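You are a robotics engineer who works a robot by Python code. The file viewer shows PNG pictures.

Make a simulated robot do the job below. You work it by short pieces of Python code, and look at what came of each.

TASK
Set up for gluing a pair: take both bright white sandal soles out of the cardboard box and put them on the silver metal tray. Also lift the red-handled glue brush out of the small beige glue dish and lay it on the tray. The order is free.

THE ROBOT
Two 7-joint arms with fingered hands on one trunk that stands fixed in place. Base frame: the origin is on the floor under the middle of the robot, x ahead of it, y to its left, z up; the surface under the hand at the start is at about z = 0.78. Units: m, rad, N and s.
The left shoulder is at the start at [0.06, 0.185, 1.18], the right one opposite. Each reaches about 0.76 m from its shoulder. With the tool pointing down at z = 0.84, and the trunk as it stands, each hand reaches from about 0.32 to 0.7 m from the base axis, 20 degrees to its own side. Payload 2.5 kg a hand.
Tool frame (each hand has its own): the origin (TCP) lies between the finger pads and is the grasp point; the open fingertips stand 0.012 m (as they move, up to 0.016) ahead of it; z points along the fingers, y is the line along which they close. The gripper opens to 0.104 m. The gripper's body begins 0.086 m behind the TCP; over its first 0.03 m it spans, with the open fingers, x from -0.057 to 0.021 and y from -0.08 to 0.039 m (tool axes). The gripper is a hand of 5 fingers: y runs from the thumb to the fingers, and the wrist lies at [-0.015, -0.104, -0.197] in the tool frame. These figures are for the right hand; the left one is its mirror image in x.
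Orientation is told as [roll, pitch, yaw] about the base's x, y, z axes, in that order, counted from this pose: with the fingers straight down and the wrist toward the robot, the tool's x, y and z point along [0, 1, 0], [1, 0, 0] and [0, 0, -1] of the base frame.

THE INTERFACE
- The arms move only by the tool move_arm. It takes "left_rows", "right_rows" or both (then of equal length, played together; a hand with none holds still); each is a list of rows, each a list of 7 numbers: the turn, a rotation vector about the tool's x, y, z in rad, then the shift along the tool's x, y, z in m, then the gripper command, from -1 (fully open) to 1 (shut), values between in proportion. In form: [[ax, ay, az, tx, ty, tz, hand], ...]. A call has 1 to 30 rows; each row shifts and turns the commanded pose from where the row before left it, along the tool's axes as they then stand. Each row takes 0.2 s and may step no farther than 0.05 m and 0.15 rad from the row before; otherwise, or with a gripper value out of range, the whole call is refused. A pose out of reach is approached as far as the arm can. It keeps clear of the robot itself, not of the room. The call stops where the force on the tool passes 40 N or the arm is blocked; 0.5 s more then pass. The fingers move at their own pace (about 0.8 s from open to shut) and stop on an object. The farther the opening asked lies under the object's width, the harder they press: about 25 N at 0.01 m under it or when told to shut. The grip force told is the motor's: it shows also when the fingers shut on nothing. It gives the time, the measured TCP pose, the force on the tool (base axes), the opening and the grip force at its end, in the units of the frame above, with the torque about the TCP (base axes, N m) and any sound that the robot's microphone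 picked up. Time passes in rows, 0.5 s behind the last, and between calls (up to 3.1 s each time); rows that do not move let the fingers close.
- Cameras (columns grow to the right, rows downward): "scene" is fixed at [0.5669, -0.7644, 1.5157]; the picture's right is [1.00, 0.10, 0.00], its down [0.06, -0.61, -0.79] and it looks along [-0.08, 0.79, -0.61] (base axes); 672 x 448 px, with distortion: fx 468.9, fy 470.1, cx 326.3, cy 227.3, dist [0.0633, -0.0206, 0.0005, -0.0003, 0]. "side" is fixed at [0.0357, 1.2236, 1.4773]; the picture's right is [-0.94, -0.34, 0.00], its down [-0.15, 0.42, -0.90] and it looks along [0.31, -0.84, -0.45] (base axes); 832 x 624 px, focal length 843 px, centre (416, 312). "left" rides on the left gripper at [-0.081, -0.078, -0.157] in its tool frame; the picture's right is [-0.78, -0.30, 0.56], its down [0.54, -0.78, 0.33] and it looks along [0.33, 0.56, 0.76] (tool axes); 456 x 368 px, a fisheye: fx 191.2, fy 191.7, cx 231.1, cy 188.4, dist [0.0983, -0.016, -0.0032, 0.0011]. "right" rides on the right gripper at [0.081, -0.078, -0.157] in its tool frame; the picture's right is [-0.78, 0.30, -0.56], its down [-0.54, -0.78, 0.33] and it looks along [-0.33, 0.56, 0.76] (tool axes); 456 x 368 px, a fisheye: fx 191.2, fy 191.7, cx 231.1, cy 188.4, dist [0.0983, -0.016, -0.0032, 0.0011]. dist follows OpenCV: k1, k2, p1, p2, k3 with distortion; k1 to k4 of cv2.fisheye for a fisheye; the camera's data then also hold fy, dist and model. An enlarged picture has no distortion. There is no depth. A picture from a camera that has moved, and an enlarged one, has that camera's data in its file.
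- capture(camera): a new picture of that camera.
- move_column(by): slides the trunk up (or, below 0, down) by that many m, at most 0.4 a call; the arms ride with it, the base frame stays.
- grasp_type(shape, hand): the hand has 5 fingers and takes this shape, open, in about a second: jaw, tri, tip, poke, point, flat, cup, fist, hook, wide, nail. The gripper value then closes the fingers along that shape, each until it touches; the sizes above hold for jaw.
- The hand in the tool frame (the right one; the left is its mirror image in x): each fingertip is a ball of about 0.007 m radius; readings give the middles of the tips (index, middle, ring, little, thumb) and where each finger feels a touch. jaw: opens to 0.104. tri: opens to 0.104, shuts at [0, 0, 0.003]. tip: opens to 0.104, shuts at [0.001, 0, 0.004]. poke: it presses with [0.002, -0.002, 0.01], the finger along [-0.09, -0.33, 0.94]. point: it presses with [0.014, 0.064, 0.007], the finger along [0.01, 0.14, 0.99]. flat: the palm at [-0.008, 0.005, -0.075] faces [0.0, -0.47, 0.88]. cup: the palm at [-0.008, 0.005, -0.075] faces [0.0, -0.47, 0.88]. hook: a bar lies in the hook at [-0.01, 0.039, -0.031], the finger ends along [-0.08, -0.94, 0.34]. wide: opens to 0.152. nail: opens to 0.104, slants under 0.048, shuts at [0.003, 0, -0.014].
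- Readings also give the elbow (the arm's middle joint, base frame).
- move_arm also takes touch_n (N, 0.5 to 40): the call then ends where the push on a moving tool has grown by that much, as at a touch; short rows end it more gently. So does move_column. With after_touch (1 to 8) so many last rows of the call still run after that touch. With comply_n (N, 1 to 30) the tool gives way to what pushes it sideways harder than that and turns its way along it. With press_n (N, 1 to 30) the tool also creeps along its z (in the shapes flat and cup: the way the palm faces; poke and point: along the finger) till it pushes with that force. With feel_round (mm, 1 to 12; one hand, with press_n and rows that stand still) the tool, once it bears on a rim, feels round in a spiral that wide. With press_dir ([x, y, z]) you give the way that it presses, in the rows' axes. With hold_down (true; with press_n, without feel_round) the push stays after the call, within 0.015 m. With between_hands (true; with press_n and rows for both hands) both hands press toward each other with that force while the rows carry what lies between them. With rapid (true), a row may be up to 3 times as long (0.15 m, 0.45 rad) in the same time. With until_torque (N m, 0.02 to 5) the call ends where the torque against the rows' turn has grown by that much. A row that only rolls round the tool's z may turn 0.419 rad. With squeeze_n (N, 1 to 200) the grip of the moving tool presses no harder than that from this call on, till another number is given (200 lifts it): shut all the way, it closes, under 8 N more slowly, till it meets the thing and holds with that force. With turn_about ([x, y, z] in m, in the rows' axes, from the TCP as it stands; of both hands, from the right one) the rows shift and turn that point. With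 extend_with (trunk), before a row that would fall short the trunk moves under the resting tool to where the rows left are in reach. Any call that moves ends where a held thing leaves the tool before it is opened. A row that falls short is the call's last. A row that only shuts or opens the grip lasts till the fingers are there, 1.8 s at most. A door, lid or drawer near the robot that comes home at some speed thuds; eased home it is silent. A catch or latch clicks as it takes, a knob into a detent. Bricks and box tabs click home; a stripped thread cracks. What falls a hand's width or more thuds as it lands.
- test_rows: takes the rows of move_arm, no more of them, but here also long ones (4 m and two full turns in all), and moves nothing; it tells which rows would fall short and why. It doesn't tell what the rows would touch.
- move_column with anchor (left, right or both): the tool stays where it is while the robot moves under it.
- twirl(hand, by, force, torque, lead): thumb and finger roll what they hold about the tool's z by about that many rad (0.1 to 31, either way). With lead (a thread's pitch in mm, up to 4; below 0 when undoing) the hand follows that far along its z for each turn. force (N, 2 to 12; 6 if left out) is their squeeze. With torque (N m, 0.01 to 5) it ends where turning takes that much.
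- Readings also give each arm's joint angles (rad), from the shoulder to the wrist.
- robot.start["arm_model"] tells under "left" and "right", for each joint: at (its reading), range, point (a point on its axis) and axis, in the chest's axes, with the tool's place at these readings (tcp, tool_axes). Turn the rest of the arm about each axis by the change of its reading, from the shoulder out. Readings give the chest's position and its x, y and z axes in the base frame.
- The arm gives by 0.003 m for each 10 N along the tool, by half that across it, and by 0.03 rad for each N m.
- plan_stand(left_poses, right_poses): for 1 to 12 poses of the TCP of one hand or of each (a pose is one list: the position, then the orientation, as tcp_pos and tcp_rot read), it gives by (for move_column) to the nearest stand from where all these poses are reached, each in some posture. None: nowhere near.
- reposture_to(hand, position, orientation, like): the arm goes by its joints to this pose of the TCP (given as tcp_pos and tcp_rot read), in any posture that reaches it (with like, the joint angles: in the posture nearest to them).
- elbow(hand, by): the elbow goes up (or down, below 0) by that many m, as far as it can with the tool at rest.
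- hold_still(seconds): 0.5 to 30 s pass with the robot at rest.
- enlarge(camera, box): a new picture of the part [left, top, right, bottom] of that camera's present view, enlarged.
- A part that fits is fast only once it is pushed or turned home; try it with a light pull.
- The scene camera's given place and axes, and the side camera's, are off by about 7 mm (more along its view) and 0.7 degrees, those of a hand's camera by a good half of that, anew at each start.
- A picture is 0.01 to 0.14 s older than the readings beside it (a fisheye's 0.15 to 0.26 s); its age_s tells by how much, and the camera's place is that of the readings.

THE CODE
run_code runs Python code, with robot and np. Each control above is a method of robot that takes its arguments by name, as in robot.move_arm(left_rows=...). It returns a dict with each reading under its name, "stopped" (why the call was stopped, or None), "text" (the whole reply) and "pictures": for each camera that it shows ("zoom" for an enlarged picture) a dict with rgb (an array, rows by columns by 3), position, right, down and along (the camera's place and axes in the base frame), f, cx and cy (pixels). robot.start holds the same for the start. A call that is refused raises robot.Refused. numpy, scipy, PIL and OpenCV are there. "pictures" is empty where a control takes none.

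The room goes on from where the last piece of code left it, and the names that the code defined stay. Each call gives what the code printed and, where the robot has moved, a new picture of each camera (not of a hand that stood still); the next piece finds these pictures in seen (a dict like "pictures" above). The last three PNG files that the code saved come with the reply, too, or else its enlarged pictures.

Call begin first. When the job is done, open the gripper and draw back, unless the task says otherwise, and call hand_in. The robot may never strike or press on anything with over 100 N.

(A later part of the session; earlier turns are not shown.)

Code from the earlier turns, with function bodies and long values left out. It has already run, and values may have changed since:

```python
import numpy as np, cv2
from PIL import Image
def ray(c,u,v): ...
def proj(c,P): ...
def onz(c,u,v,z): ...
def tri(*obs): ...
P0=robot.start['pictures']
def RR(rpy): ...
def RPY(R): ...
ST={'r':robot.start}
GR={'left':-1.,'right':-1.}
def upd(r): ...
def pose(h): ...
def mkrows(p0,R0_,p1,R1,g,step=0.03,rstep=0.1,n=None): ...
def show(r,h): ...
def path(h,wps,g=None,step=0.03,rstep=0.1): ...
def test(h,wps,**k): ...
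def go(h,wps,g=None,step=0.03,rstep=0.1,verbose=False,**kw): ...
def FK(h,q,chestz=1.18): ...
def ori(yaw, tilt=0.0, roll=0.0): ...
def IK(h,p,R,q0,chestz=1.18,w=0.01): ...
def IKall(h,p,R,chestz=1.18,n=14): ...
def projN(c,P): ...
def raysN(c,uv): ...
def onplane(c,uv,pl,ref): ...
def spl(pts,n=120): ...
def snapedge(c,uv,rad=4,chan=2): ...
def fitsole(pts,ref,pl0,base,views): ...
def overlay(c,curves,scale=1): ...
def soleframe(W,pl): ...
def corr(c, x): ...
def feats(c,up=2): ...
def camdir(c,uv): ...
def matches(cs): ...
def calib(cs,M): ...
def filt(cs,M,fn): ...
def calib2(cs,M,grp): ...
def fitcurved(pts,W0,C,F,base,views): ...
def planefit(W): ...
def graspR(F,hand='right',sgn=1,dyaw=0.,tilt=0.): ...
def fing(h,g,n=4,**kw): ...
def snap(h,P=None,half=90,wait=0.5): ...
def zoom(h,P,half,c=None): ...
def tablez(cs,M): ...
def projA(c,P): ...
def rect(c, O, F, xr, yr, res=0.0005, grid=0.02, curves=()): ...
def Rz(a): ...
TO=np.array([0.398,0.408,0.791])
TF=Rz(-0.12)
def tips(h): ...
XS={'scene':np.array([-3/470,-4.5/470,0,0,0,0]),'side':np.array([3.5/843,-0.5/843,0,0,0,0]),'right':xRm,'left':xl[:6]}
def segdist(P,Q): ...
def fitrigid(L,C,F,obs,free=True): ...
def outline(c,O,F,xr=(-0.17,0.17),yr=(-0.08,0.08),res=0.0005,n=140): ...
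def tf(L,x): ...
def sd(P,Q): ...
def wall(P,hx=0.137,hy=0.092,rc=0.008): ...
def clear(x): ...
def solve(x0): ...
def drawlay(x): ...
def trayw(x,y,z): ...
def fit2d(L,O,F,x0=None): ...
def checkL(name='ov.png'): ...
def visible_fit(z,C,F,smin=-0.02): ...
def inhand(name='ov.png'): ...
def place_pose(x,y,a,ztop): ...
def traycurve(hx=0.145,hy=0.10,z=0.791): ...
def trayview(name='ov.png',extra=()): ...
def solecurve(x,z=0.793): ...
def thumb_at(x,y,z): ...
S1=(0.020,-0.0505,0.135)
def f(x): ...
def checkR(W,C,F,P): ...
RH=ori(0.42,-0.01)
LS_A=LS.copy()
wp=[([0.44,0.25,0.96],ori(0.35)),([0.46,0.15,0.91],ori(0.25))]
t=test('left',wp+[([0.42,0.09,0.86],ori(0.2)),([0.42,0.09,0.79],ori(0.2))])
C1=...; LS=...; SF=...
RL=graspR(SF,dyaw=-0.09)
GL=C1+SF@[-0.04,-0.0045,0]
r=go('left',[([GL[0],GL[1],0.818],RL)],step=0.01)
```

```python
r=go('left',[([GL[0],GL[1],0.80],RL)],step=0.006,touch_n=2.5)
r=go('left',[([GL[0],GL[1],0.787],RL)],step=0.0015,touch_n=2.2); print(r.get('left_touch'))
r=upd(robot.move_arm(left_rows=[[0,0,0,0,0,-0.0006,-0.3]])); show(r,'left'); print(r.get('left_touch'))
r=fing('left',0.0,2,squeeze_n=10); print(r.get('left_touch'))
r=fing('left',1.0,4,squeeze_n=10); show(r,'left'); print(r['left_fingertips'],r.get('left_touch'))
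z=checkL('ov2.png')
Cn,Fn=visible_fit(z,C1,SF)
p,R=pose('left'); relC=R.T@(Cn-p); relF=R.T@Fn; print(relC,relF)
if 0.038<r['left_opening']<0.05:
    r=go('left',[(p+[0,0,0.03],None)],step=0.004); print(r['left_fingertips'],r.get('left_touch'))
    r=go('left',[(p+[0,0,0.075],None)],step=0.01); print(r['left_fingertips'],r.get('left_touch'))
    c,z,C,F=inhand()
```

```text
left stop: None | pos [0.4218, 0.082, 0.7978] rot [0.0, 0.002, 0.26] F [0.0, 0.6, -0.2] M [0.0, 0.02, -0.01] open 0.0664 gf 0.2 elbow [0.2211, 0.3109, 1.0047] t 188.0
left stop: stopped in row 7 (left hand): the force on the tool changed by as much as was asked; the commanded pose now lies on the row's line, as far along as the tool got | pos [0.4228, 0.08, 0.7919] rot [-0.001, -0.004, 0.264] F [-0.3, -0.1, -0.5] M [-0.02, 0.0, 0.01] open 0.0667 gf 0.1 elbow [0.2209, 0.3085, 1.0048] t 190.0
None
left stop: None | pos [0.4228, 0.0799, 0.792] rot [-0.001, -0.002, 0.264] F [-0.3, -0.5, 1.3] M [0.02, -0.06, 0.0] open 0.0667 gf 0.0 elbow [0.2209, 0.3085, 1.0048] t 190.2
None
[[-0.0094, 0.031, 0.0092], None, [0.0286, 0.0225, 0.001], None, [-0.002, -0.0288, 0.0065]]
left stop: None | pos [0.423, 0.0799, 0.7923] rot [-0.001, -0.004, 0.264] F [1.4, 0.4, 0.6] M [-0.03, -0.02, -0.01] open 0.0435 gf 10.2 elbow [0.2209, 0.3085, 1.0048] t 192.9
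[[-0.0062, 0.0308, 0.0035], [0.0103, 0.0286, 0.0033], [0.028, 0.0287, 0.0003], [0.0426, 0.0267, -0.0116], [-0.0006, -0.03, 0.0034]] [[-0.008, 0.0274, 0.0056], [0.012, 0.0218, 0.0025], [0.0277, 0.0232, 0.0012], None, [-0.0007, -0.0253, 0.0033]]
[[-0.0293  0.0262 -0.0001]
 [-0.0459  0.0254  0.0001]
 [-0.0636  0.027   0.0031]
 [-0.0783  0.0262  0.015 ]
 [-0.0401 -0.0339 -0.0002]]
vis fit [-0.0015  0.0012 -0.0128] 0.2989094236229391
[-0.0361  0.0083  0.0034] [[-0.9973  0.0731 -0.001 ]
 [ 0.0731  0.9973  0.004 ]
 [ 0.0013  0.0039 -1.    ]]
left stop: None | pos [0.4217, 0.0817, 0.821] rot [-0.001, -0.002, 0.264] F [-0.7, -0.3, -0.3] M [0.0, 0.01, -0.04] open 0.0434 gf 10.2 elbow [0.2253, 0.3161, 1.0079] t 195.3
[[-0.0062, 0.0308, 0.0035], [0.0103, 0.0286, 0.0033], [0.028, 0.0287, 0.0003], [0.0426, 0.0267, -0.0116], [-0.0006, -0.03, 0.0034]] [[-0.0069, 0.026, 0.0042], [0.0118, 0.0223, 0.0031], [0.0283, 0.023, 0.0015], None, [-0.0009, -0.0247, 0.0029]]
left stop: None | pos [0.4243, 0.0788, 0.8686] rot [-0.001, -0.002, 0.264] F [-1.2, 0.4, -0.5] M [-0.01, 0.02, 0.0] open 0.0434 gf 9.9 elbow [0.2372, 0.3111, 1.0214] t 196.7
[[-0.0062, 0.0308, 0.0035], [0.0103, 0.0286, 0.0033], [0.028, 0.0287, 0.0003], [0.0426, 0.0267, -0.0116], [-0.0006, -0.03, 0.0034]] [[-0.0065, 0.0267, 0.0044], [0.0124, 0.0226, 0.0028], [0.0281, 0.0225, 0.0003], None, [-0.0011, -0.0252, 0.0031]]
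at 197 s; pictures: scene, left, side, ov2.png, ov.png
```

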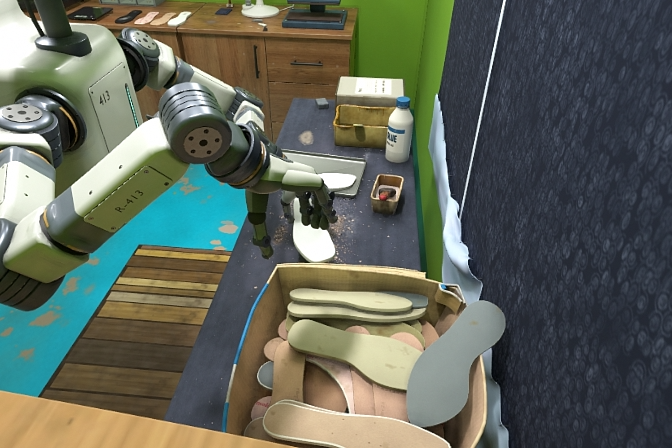

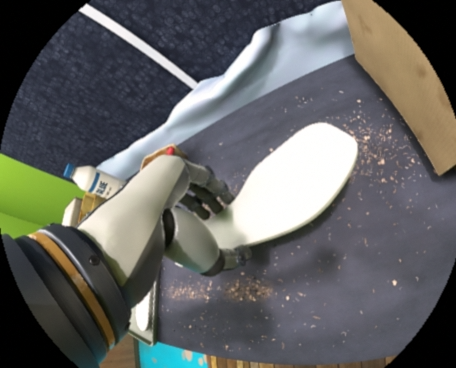

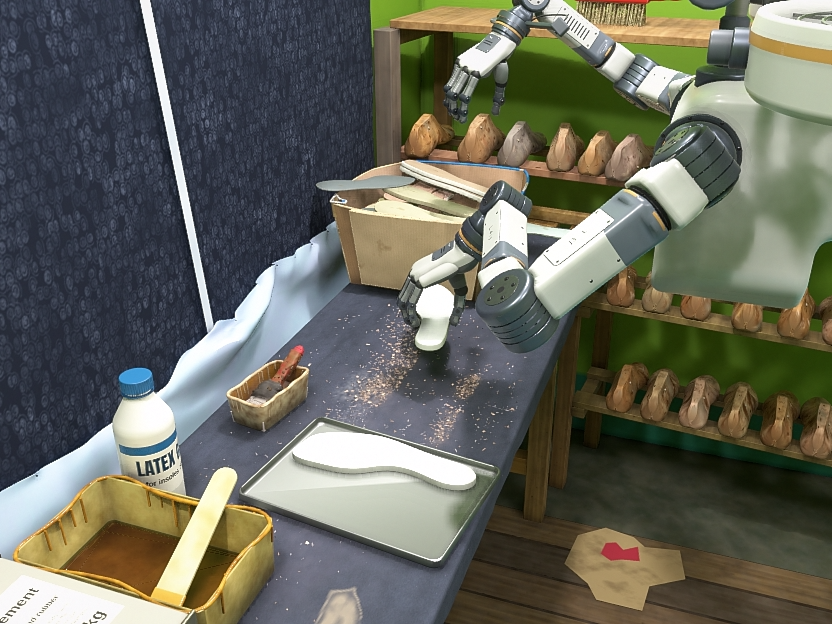

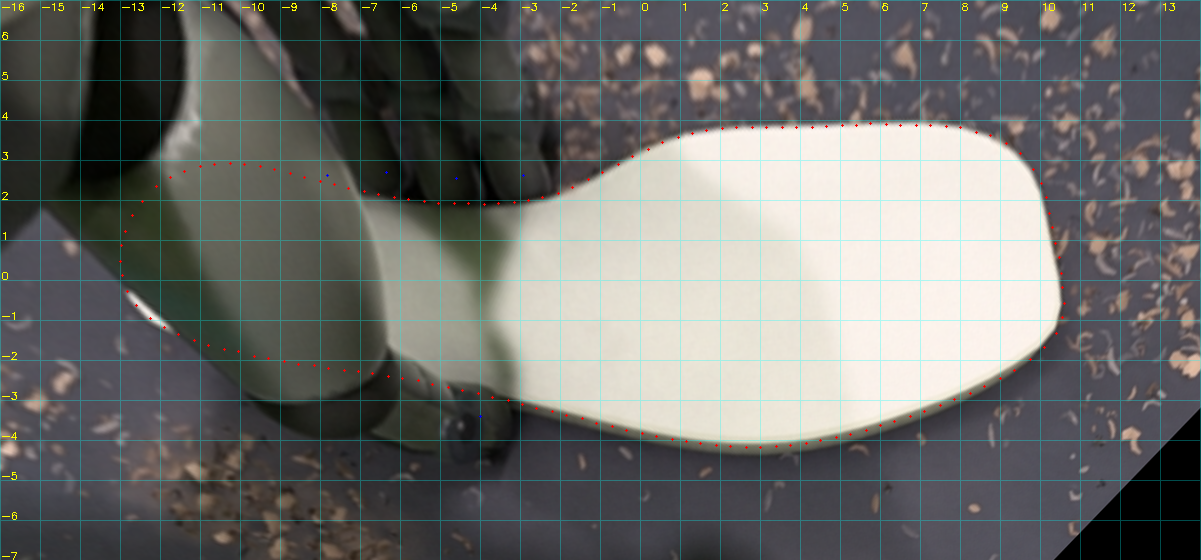

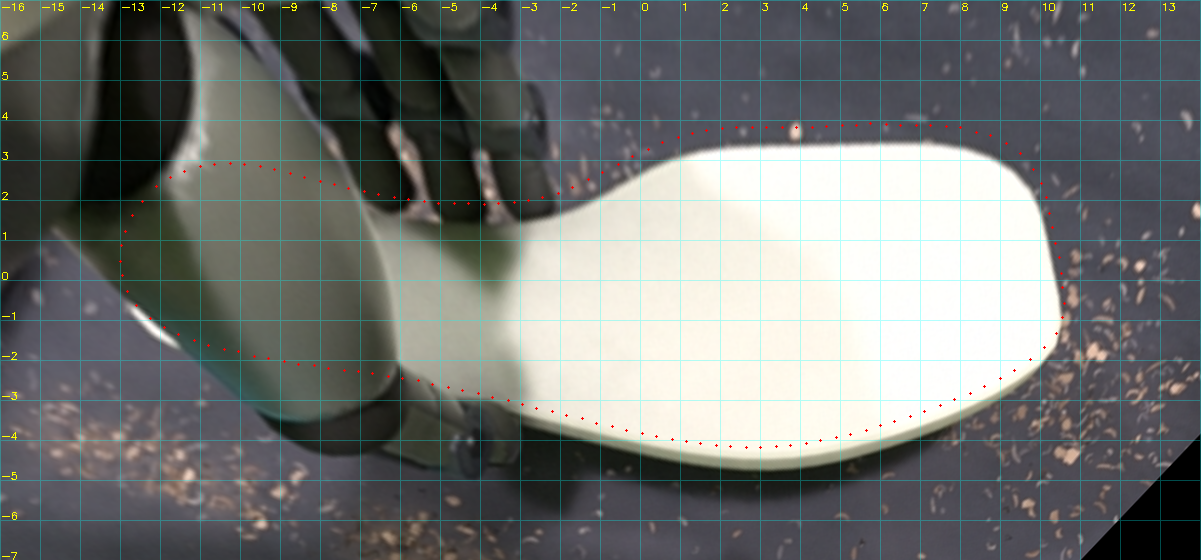

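```python
RCT=np.array([[-0.78,-0.30,0.56],[0.54,-0.78,0.33],[0.33,0.56,0.76]]).T
c0=P0['left']; Rtool0=RR(robot.start['left_tcp_rot']); RCT=Rtool0.T@np.c_[c0['right'],c0['down'],c0['along']]; PCT=Rtool0.T@(c0['position']-robot.start['left_tcp_pos']); print(PCT)
def campose(c):
    R=np.c_[c['right'],c['down'],c['along']]@RCT.T; return c['position']-R@np.array([-0.081,-0.078,-0.157]),R
pc,Rc=campose(c); print(pc,RPY(Rc),pose('left')[0],ST['r']['left_tcp_rot'])
pt,Rt=place_pose(0.027,0.050,-0.02,0.875); print(pt,RPY(Rt))
wp=[([0.41,0.22,0.885],ori(0.75)),(pt,Rt)]
t=test('left',wp+[(pt-[0,0,0.085],Rt)]); print(t)
if 'every row' in t:
    r=go('left',wp,step=0.02,rstep=0.07); print(r['left_joint angles'],r.get('left_touch'))
    pt,Rt=place_pose(0.027,0.050,-0.02,0.818)
    r=go('left',[(pt,Rt)],step=0.01)
    c=snap('left'); pc,Rc=campose(c); print(pc,RPY(Rc),pose('left')[0],ST['r']['left_tcp_rot'])
    z=corr(zoom('left',TO+[0,0.03,0],130,c),XS['left'])
    C=pc+Rc@relC; F=Rc@relF; Wn=C+LS@F[:,:2].T
    print('sole',(C-TO)@TF,np.arctan2(*(TF.T@F[:,0])[[1,0]]),((Wn-TO)@TF).min(0),((Wn-TO)@TF).max(0))
    print((pc+np.array(ST['r']['left_fingertips'])@Rc.T-TO)@TF)
    Image.fromarray(rect(z,C,F,(-0.16,0.14),(-0.07,0.07),res=0.00025,grid=0.01,curves=[(Wn,(255,0,0))])).save('ov.png')
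    WAt=np.array([trayw(a,b,0.793) for a,b in tf(LS_A,np.array(S1))])
    Image.fromarray(rect(z,TO,TF,(-0.17,0.17),(-0.12,0.12),res=0.0003,grid=0.01,curves=[(traycurve(),(255,0,0)),(Wn,(0,0,255)),(WAt,(0,160,0))])).save('ov2.png')
```

```text
[-0.0794 -0.078  -0.1578]
[0.4241 0.0795 0.8683] [ 0.0005 -0.0042  0.263 ] [0.4245 0.0788 0.8684] [-0.001, -0.002, 0.264]
[0.3937 0.4539 0.8783] [-0.001  -0.004   1.3576]
every row is in reach
left fingertips at the last pose, as now bent (base frame): [[0.407, 0.483, 0.791], [0.39, 0.484, 0.792], [0.373, 0.488, 0.795], [0.359, 0.49, 0.807], [0.388, 0.425, 0.792]]
left stop: None | pos [0.3933, 0.4563, 0.8792] rot [0.003, -0.012, 1.353] F [-0.3, 0.9, -0.4] M [-0.01, 0.04, 0.0] open 0.0434 gf 10.4 elbow [0.1164, 0.4419, 1.119] t 201.6
[0.557, 1.316, -0.782, 1.819, 0.668, -1.583, 1.824] [[-0.0071, 0.0258, 0.0034], [0.0122, 0.0216, 0.0033], [0.0284, 0.0232, 0.0005], None, [-0.0014, -0.0248, 0.0026]]
left stop: None | pos [0.3935, 0.4507, 0.823] rot [-0.008, -0.006, 1.361] F [0.0, 0.5, -0.1] M [-0.02, -0.02, 0.0] open 0.0434 gf 10.3 elbow [0.1209, 0.4345, 1.0939] t 203.3
[0.3951 0.4527 0.8223] [-0.0058 -0.0073  1.3636] [0.3934 0.4508 0.8226] [-0.008, -0.006, 1.361]
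sole [0.0285 0.0493 0.0282] -0.013997941132532053 [-0.1014  0.0072  0.0276] [0.1344 0.0876 0.0288]
[[ 0.0007  0.0742  0.0281]
 [-0.0166  0.0718  0.0286]
 [-0.0336  0.0751  0.0311]
 [-0.0484  0.0743  0.0429]
 [-0.0102  0.0142  0.0277]]
at 204 s; pictures: scene, left, side, ov.png, ov2.png
```

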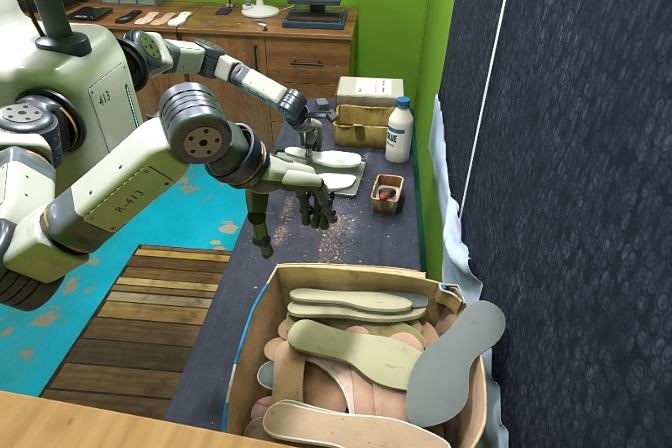

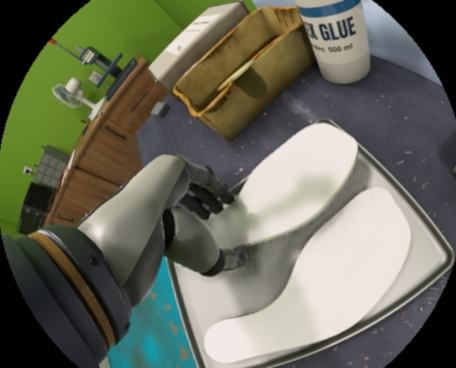

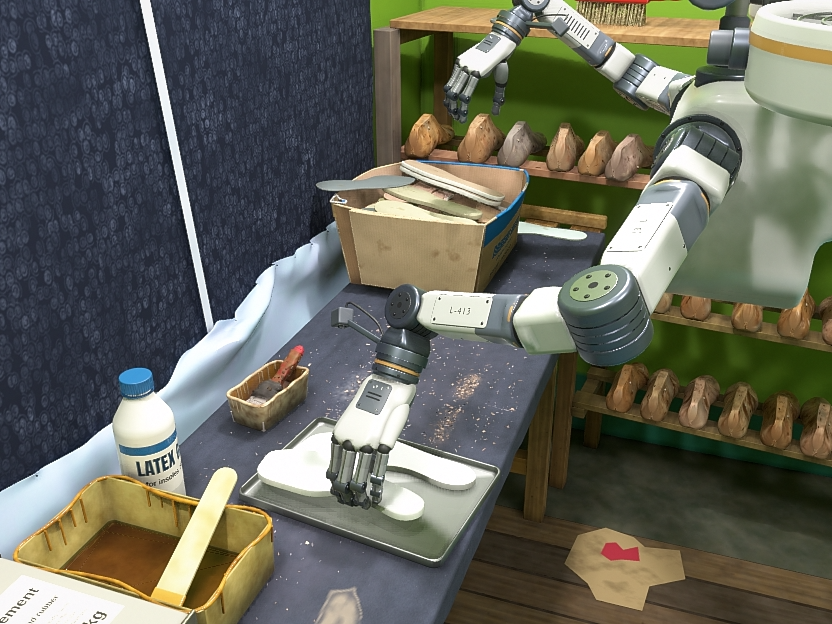

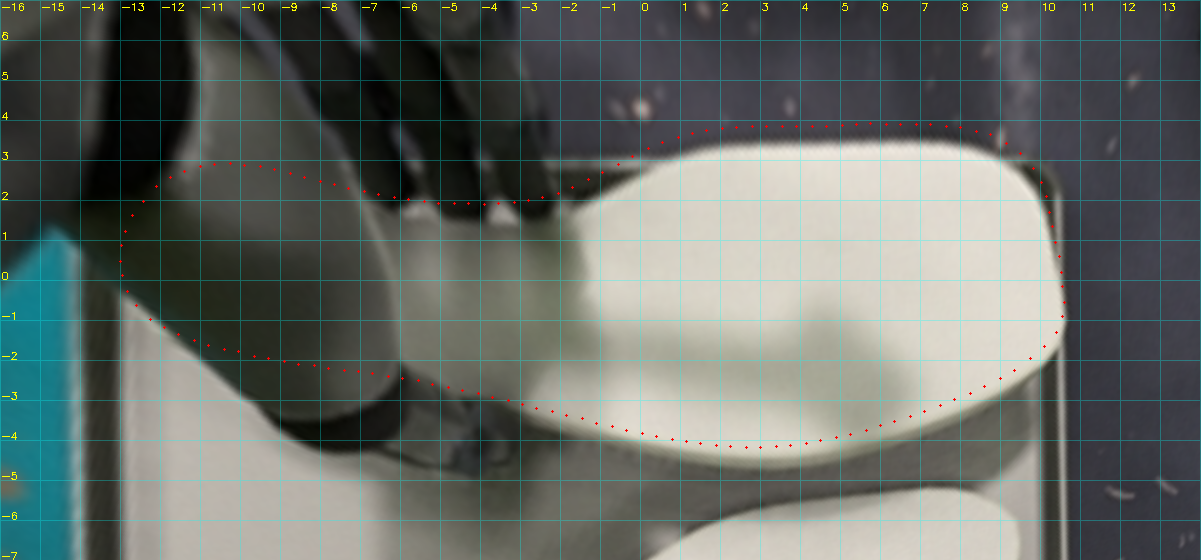

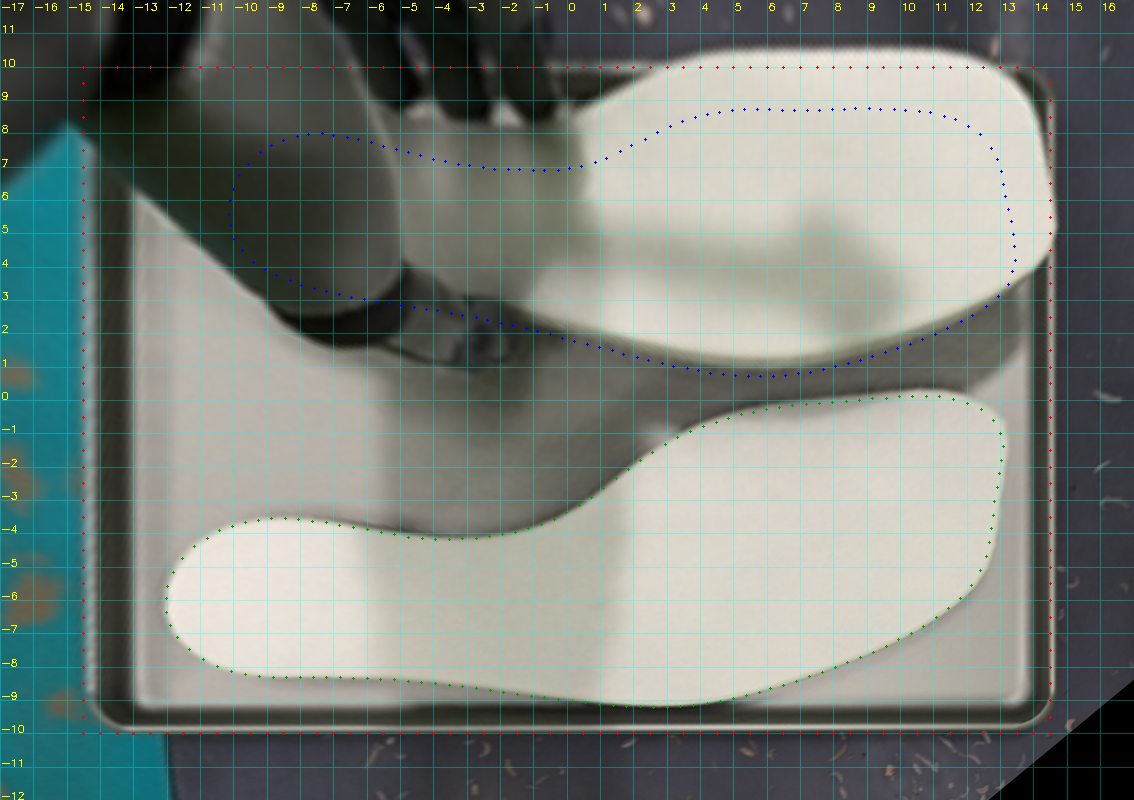

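```python
def rel(h,d,step=0.002,g=None,**kw):
    if g is not None: GR[h]=g
    R=pose(h)[1]; d=np.array(d,float); n=max(1,int(np.ceil(np.linalg.norm(d)/step)))
    r=upd(robot.move_arm(**{h+'_rows':[[0,0,0,*map(float,R.T@d/n),GR[h]]]*n},**kw)); show(r,h); return r
r=rel('left',TF@[-0.001,0.005,-0.006],0.004)
r=rel('left',[0,0,-0.012],0.003,touch_n=2.2)
if not r['stopped']: r=rel('left',[0,0,-0.015],0.0015,touch_n=2.2)
print(r.get('left_touch'))
z=trayview(extra=[(WAt,(0,160,0)),(tips('left'),(0,0,255))])
zd=zoom('side',TO+[0,0,0.02],150); Image.fromarray(zd['rgb']).save('ov2.png')
```

```text
left stop: None | pos [0.3941, 0.4563, 0.8171] rot [-0.007, -0.006, 1.362] F [-0.4, 0.3, -0.7] M [-0.01, 0.02, 0.0] open 0.0434 gf 9.5 elbow [0.118, 0.4322, 1.0914] t 204.6
left stop: None | pos [0.3945, 0.4568, 0.8039] rot [-0.007, -0.004, 1.363] F [-0.7, -0.1, -0.2] M [-0.01, -0.01, 0.0] open 0.0434 gf 10.1 elbow [0.1228, 0.4302, 1.085] t 205.9
left stop: stopped in row 8 (left hand): the force on the tool changed by as much as was asked; the commanded pose now lies on the row's line, as far along as the tool got | pos [0.395, 0.4557, 0.7964] rot [-0.007, -0.004, 1.363] F [-0.1, -1.0, 0.2] M [0.0, -0.03, 0.02] open 0.0434 gf 9.7 elbow [0.123, 0.4289, 1.0785] t 207.9
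[[-0.0066, 0.027, 0.0044], [0.0116, 0.0214, 0.0038], [0.0277, 0.0232, 0.0003], None, [-0.0015, -0.026, 0.0038]]
at 208 s; pictures: scene, left, side, ov.png, ov2.png
```

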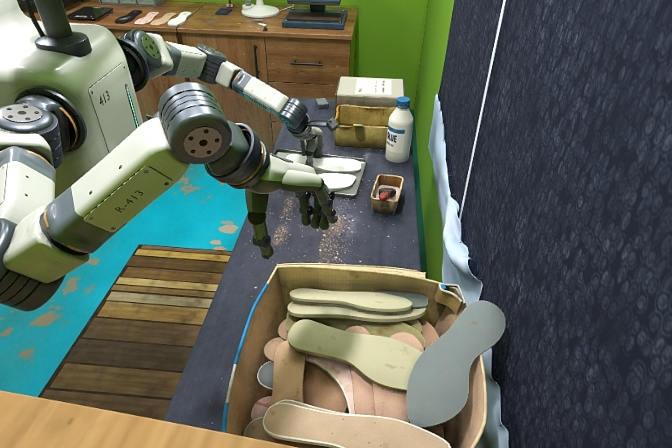

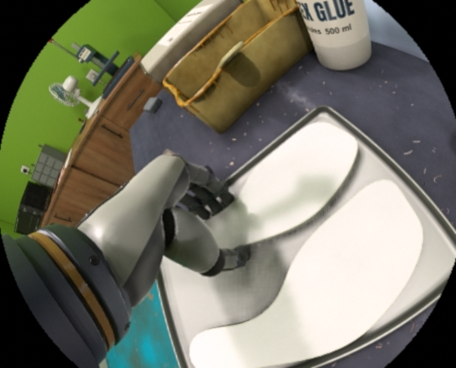

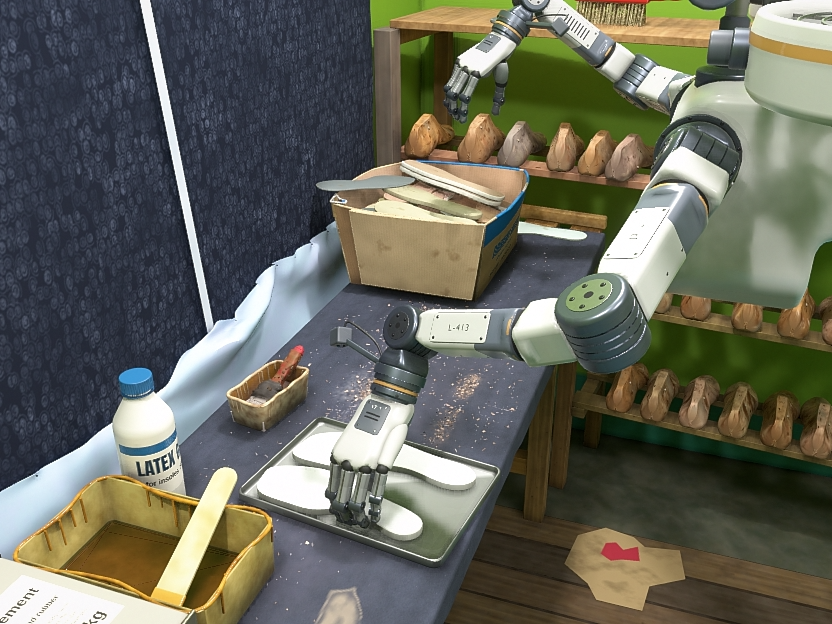

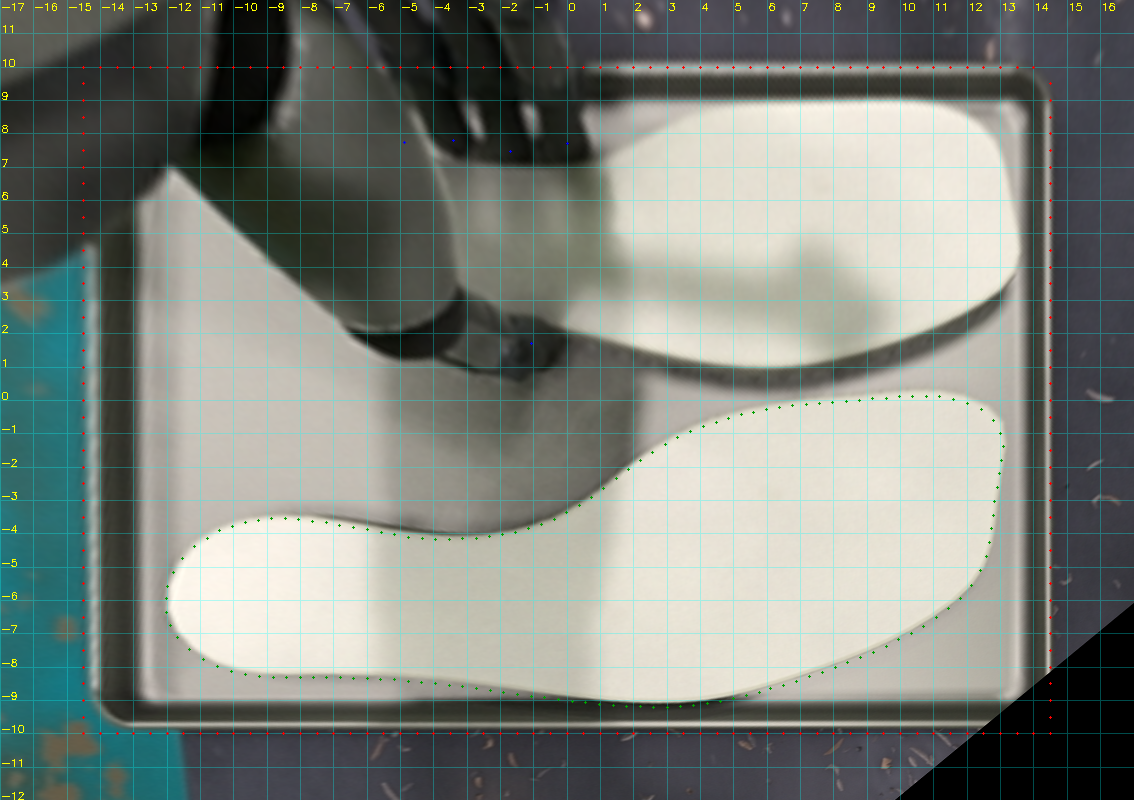

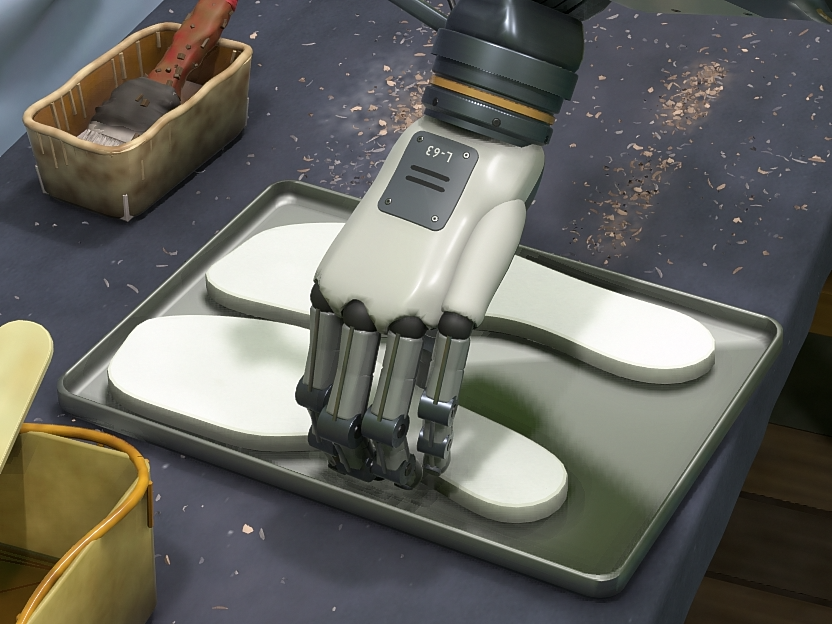

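```python
r=upd(robot.move_arm(left_rows=[[0,0,0,0,0,0,g] for g in (0.1,0.05,0.0,-0.03,-0.03)])); GR['left']=-0.03; show(r,'left'); print(r['left_fingertips'],r.get('left_touch'))
r=rel('left',[0,0,0.024],0.004); print(r.get('left_touch'))
r=go('left',[([0.39,0.47,0.88],None),([0.42,0.49,0.93],ori(0.7))],step=0.02)
z=trayview(extra=[(WAt,(0,160,0))])
```

```text
left stop: None | pos [0.395, 0.4557, 0.7964] rot [-0.007, -0.004, 1.363] F [-0.5, -0.3, 0.5] M [0.01, 0.04, 0.03] open 0.0533 gf 0.0 elbow [0.123, 0.4289, 1.0785] t 209.9
[[-0.006, 0.0338, 0.0039], [0.0108, 0.0327, 0.0042], [0.0276, 0.0344, 0.0], [0.0428, 0.0361, -0.0124], [-0.0002, -0.0345, 0.0022]] None
left stop: None | pos [0.3962, 0.4557, 0.821] rot [-0.007, -0.004, 1.363] F [-0.6, -0.8, -0.9] M [0.01, -0.02, 0.01] open 0.0536 gf 0.1 elbow [0.1179, 0.4349, 1.0914] t 211.4
None
left stop: None | pos [0.4197, 0.4905, 0.9293] rot [-0.003, -0.002, 0.694] F [-0.2, 0.0, -0.2] M [-0.03, 0.02, -0.01] open 0.0536 gf 0.0 elbow [0.0737, 0.4549, 1.1835] t 214.1
at 215 s; pictures: scene, left, side, ov.png
```

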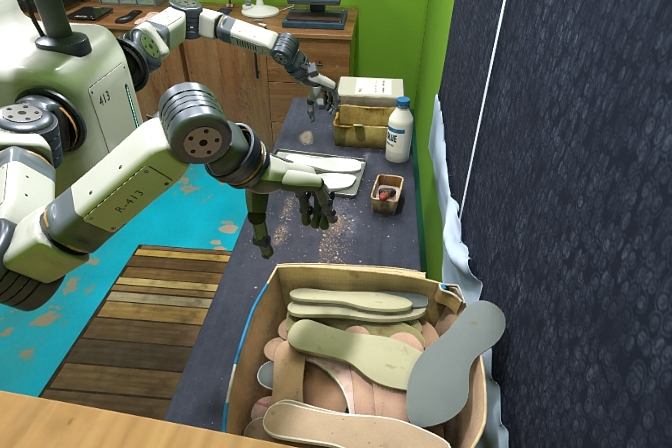

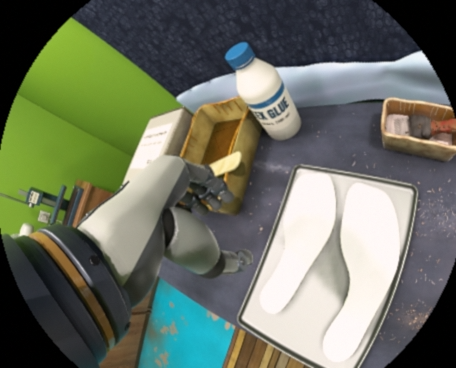

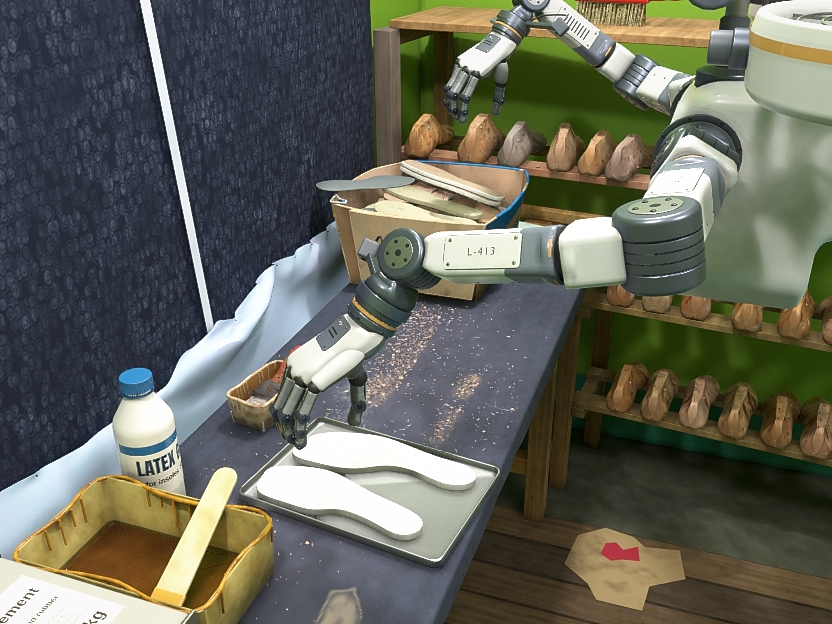

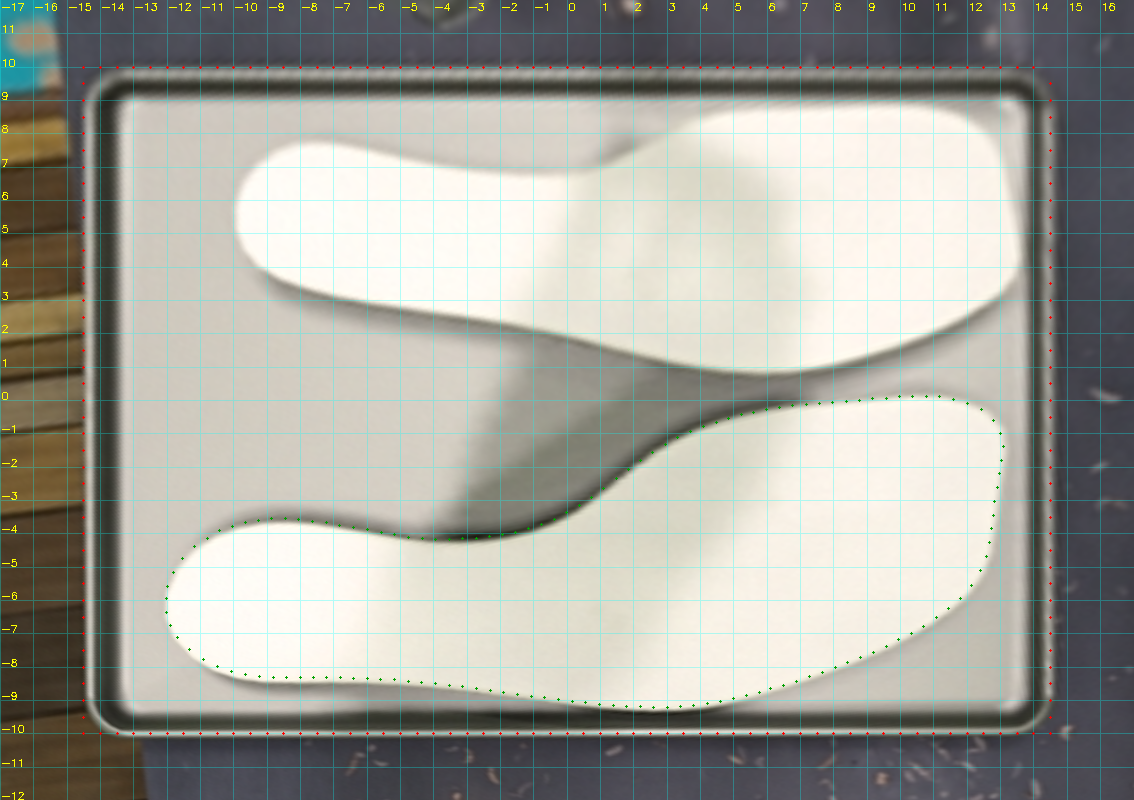

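```python
wp=[([0.50,0.36,0.96],ori(0.2)),([0.58,0.30,0.93],ori(-0.1))]
t=test('left',wp+[([0.603,0.23,0.92],ori(-0.12,0.2)),([0.603,0.23,0.835],ori(-0.12,0.2))]); print(t)
print(ori(-0.12,0.2))
HB=np.array([0.605,0.25,0.83]); VH=[]
if 'every row' in t:
    r=go('left',wp,step=0.025); VH.append(snap('left',HB,60))
    r=go('left',[([0.61,0.25,0.92],ori(-0.4,0.1))],step=0.02); VH.append(snap('left',HB,60))
    r=go('left',[([0.59,0.235,0.90],ori(-0.12,0.2))],step=0.02); VH.append(snap('left',HB,60))
    ZsH=zoom('scene',HB+[0.01,0.02,0],56); ZdH=zoom('side',HB+[0,0.02,0.01],70)
    Image.fromarray(np.hstack([v[1]['rgb'] for v in VH])).save('ov.png');Image.fromarray(ZsH['rgb']).save('ov2.png');Image.fromarray(ZdH['rgb']).save('ov3.png')
```

```text
every row is in reach
left fingertips at the last pose, as now bent (base frame): [[0.634, 0.221, 0.829], [0.636, 0.237, 0.833], [0.639, 0.253, 0.84], [0.642, 0.265, 0.855], [0.567, 0.235, 0.832]]
[[ 0.1173  0.9928  0.0238]
 [ 0.973  -0.1197  0.1972]
 [ 0.1987  0.     -0.9801]]
left stop: None | pos [0.5799, 0.2994, 0.9303] rot [-0.003, 0.006, -0.1] F [0.1, -0.6, 0.3] M [-0.04, -0.02, 0.02] open 0.0536 gf 0.1 elbow [0.2254, 0.3757, 1.0839] t 217.4
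left stop: None | pos [0.6077, 0.2497, 0.9197] rot [0.105, 0.001, -0.406] F [-0.4, -0.1, 0.9] M [0.0, 0.02, -0.01] open 0.0536 gf 0.0 elbow [0.2579, 0.3423, 1.0839] t 219.1
left stop: None | pos [0.5908, 0.2351, 0.8989] rot [0.199, 0.004, -0.115] F [0.1, 0.1, -0.5] M [-0.01, 0.01, 0.03] open 0.0536 gf 0.0 elbow [0.252, 0.3365, 1.0617] t 220.8
at 221 s; pictures: scene, left, side, ov.png, ov2.png, ov3.png
```

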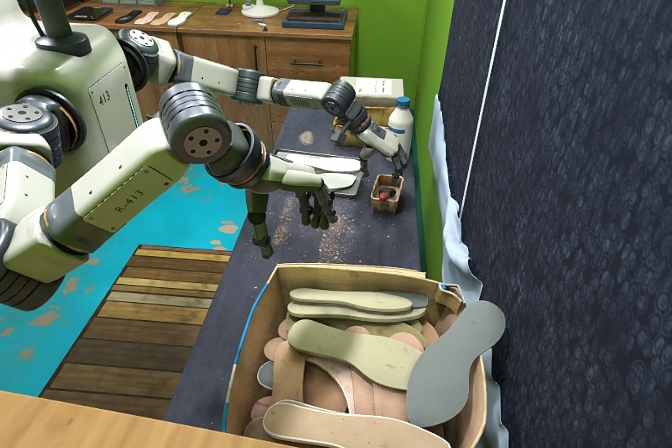

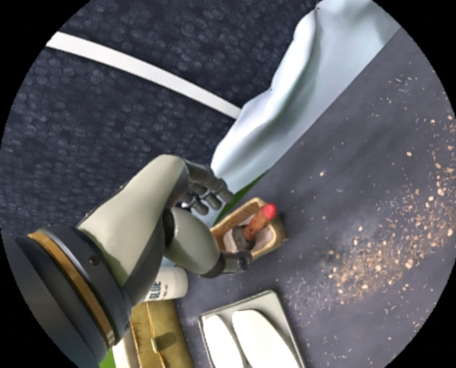

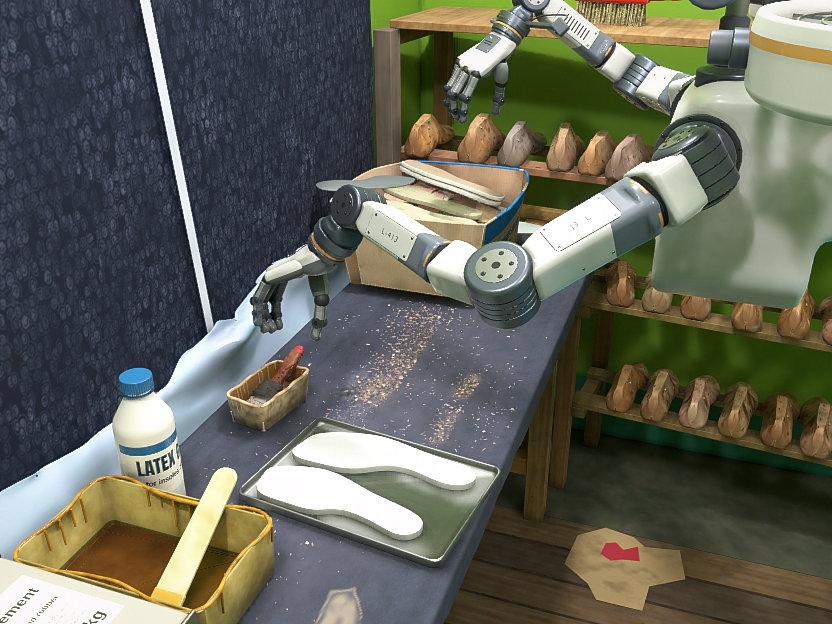

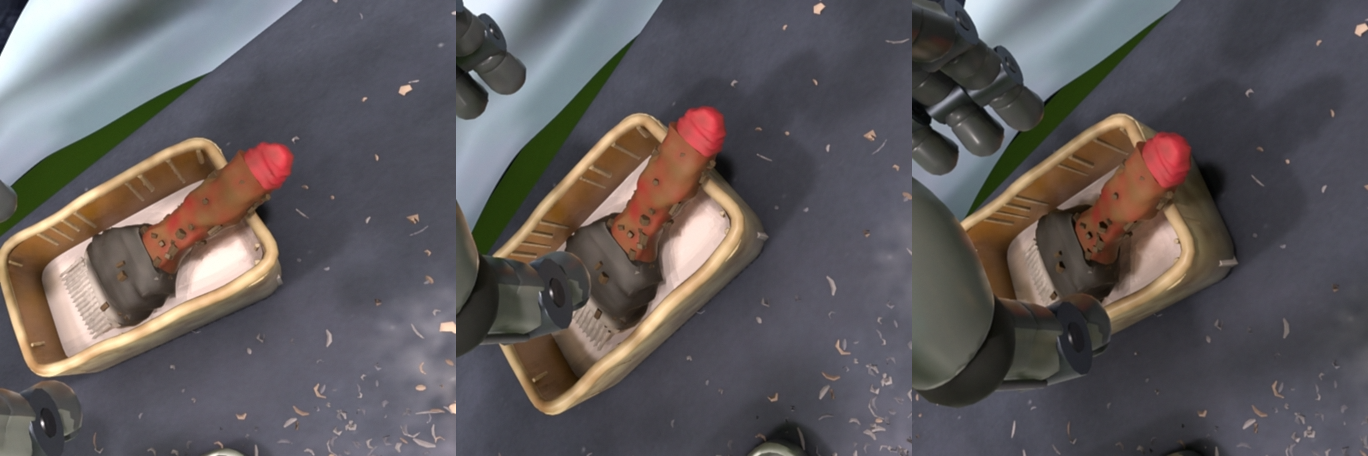

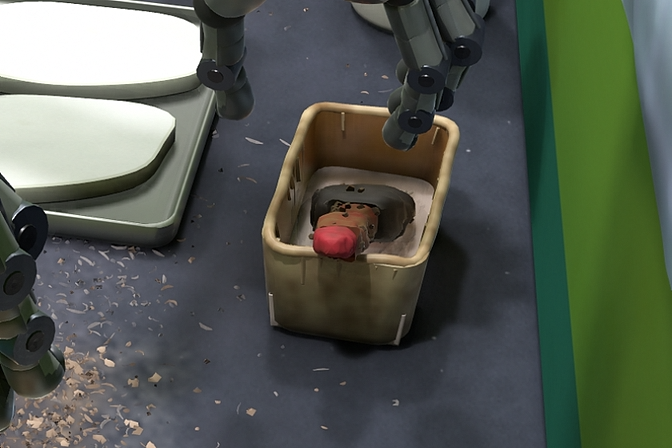

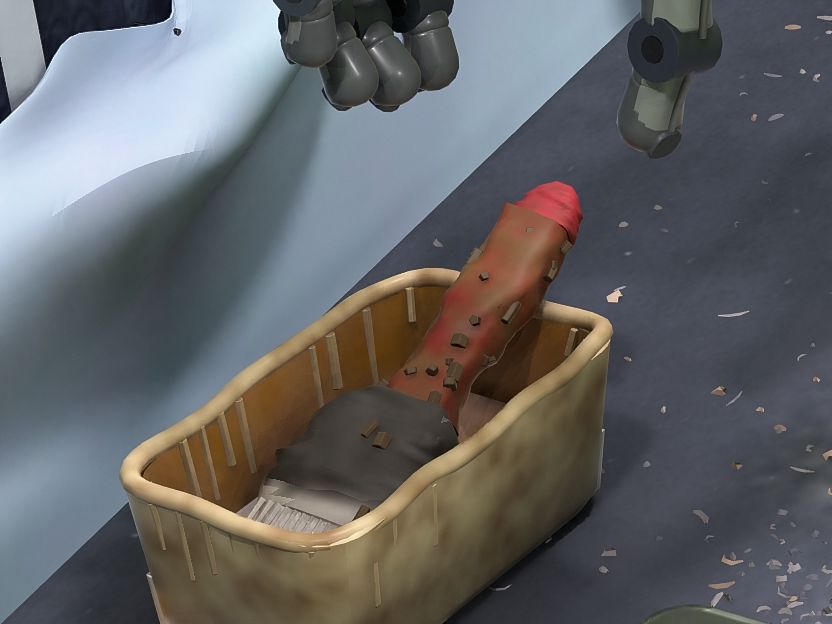

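```python
H=[corr(v[1],XS['left']) for v in VH]
# local correction of the fixed cameras from the finger tips in the same pictures
tp=tips('left'); sH=corr(ZsH,XS['scene']); dH=corr(ZdH,XS['side'])
print('scene tips',[proj(sH,t).round() for t in tp]); print('side tips',[proj(dH,t).round() for t in tp])
F_={'chip1':[(207,201),(201,182),(205,197),(484,276)],'chip2':[(190,222),(193,207),(197,217),(475,320)],'chip3':[(181,235),(189,219),(191,226),(459,341)],'head':[(121,272),(146,271),(148,264),(375,434)],'cap':[(270,165),(246,131),(254,159),(552,208)],'c-':[(273,252),(281,222),(280,225),(606,325)],'c+':[(205,142),(189,118),(210,118),(430,274)]}
for k,v in F_.items():
    p3,e3=tri(*[(c,*u) for c,u in zip(H,v[:3])]); p4,e4=tri(*[(c,*u) for c,u in zip(H+[dH],v)])
    print(k,p3,e3,'| with side',p4,e4,'side px',proj(dH,p3).round(),'scene px',proj(sH,p3).round())
```

```text
scene tips [array([400., 136.]), array([404., 109.]), array([414.,  74.]), array([424.,  28.]), array([239., 104.])]
side tips [array([423.,  61.]), array([387.,  75.]), array([342.,  73.]), array([301.,  38.]), array([636., 113.])]
chip1 [0.6027 0.2393 0.8443] [0.0002 0.0003 0.0003] | with side [0.6036 0.2399 0.842 ] [0.0003 0.0003 0.0009 0.0008] side px [485. 266.] scene px [342. 217.]
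chip2 [0.6026 0.2505 0.8372] [0.0001 0.0002 0.0002] | with side [0.6025 0.2507 0.8358] [0.0007 0.0005 0.0011 0.0023] side px [467. 310.] scene px [341. 216.]
chip3 [0.6026 0.2567 0.8335] [0.0009 0.0006 0.0009] | with side [0.6028 0.257  0.8323] [0.0006 0.0006 0.0013 0.0011] side px [456. 334.] scene px [341. 215.]
head [0.608  0.2893 0.8248] [0.0008 0.0011 0.0004] | with side [0.6089 0.2903 0.8225] [0.0003 0.0012 0.001  0.0006] side px [378. 423.] scene px [352. 191.]
cap [0.5972 0.2124 0.8507] [0.0005 0.0002 0.0007] | with side [0.5978 0.2126 0.8489] [0.0003 0.0001 0.0011 0.0009] side px [551. 200.] scene px [329. 240.]
c- [0.5819 0.2331 0.818 ] [0.0026 0.0039 0.0057] | with side [0.5776 0.2306 0.8274] [0.0019 0.0037 0.007  0.0034] side px [575. 357.] scene px [289. 273.]
c+ [0.6297 0.225  0.8351] [0.0008 0.0018 0.0018] | with side [0.6304 0.2254 0.8314] [0.001  0.0009 0.0033 0.0036] side px [421. 254.] scene px [404. 258.]
at 221 s; pictures: none, as the robot has not moved
```

```python
r=go('left',[([0.595,0.24,0.91],ori(-0.11,-0.38))],step=0.02,rstep=0.08)
r=upd(robot.grasp_type(shape='tri',hand='left')); print(r['left_opening'],r['left_fingertips']); GR['left']=-1
for g in (0.2,0.6):
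    r=fing('left',g,4); print(g,r['left_opening'],r['left_fingertips'])
zd=zoom('side',pose('left')[0]+[0,0,-0.02],80); zs=zoom('scene',pose('left')[0]+[0,0,-0.02],60)
```

```text
left stop: None | pos [0.5964, 0.2394, 0.911] rot [-0.38, -0.001, -0.103] F [-0.3, 1.0, -0.2] M [0.01, -0.01, 0.04] open 0.0536 gf 0.1 elbow [0.2415, 0.3459, 1.0626] t 223.4
0.0952 [[-0.0101, 0.0581, 0.003], [0.0093, 0.0591, 0.0043], [0.025, -0.0074, -0.0509], [0.0369, -0.0086, -0.0558], [-0.0004, -0.0588, 0.0006]]
0.2 0.0421 [[-0.008, 0.0267, 0.0042], [0.0092, 0.0277, 0.0037], [0.0247, -0.0071, -0.0549], [0.0374, -0.008, -0.0617], [0.0002, -0.0292, 0.0028]]
0.6 0.0221 [[-0.0084, 0.0174, 0.0042], [0.0096, 0.0189, 0.004], [0.026, -0.0063, -0.0567], [0.0374, -0.008, -0.0617], [0.0002, -0.019, 0.0031]]
at 229 s; pictures: scene, left, side, 385_zoom.png, 386_zoom.png
```

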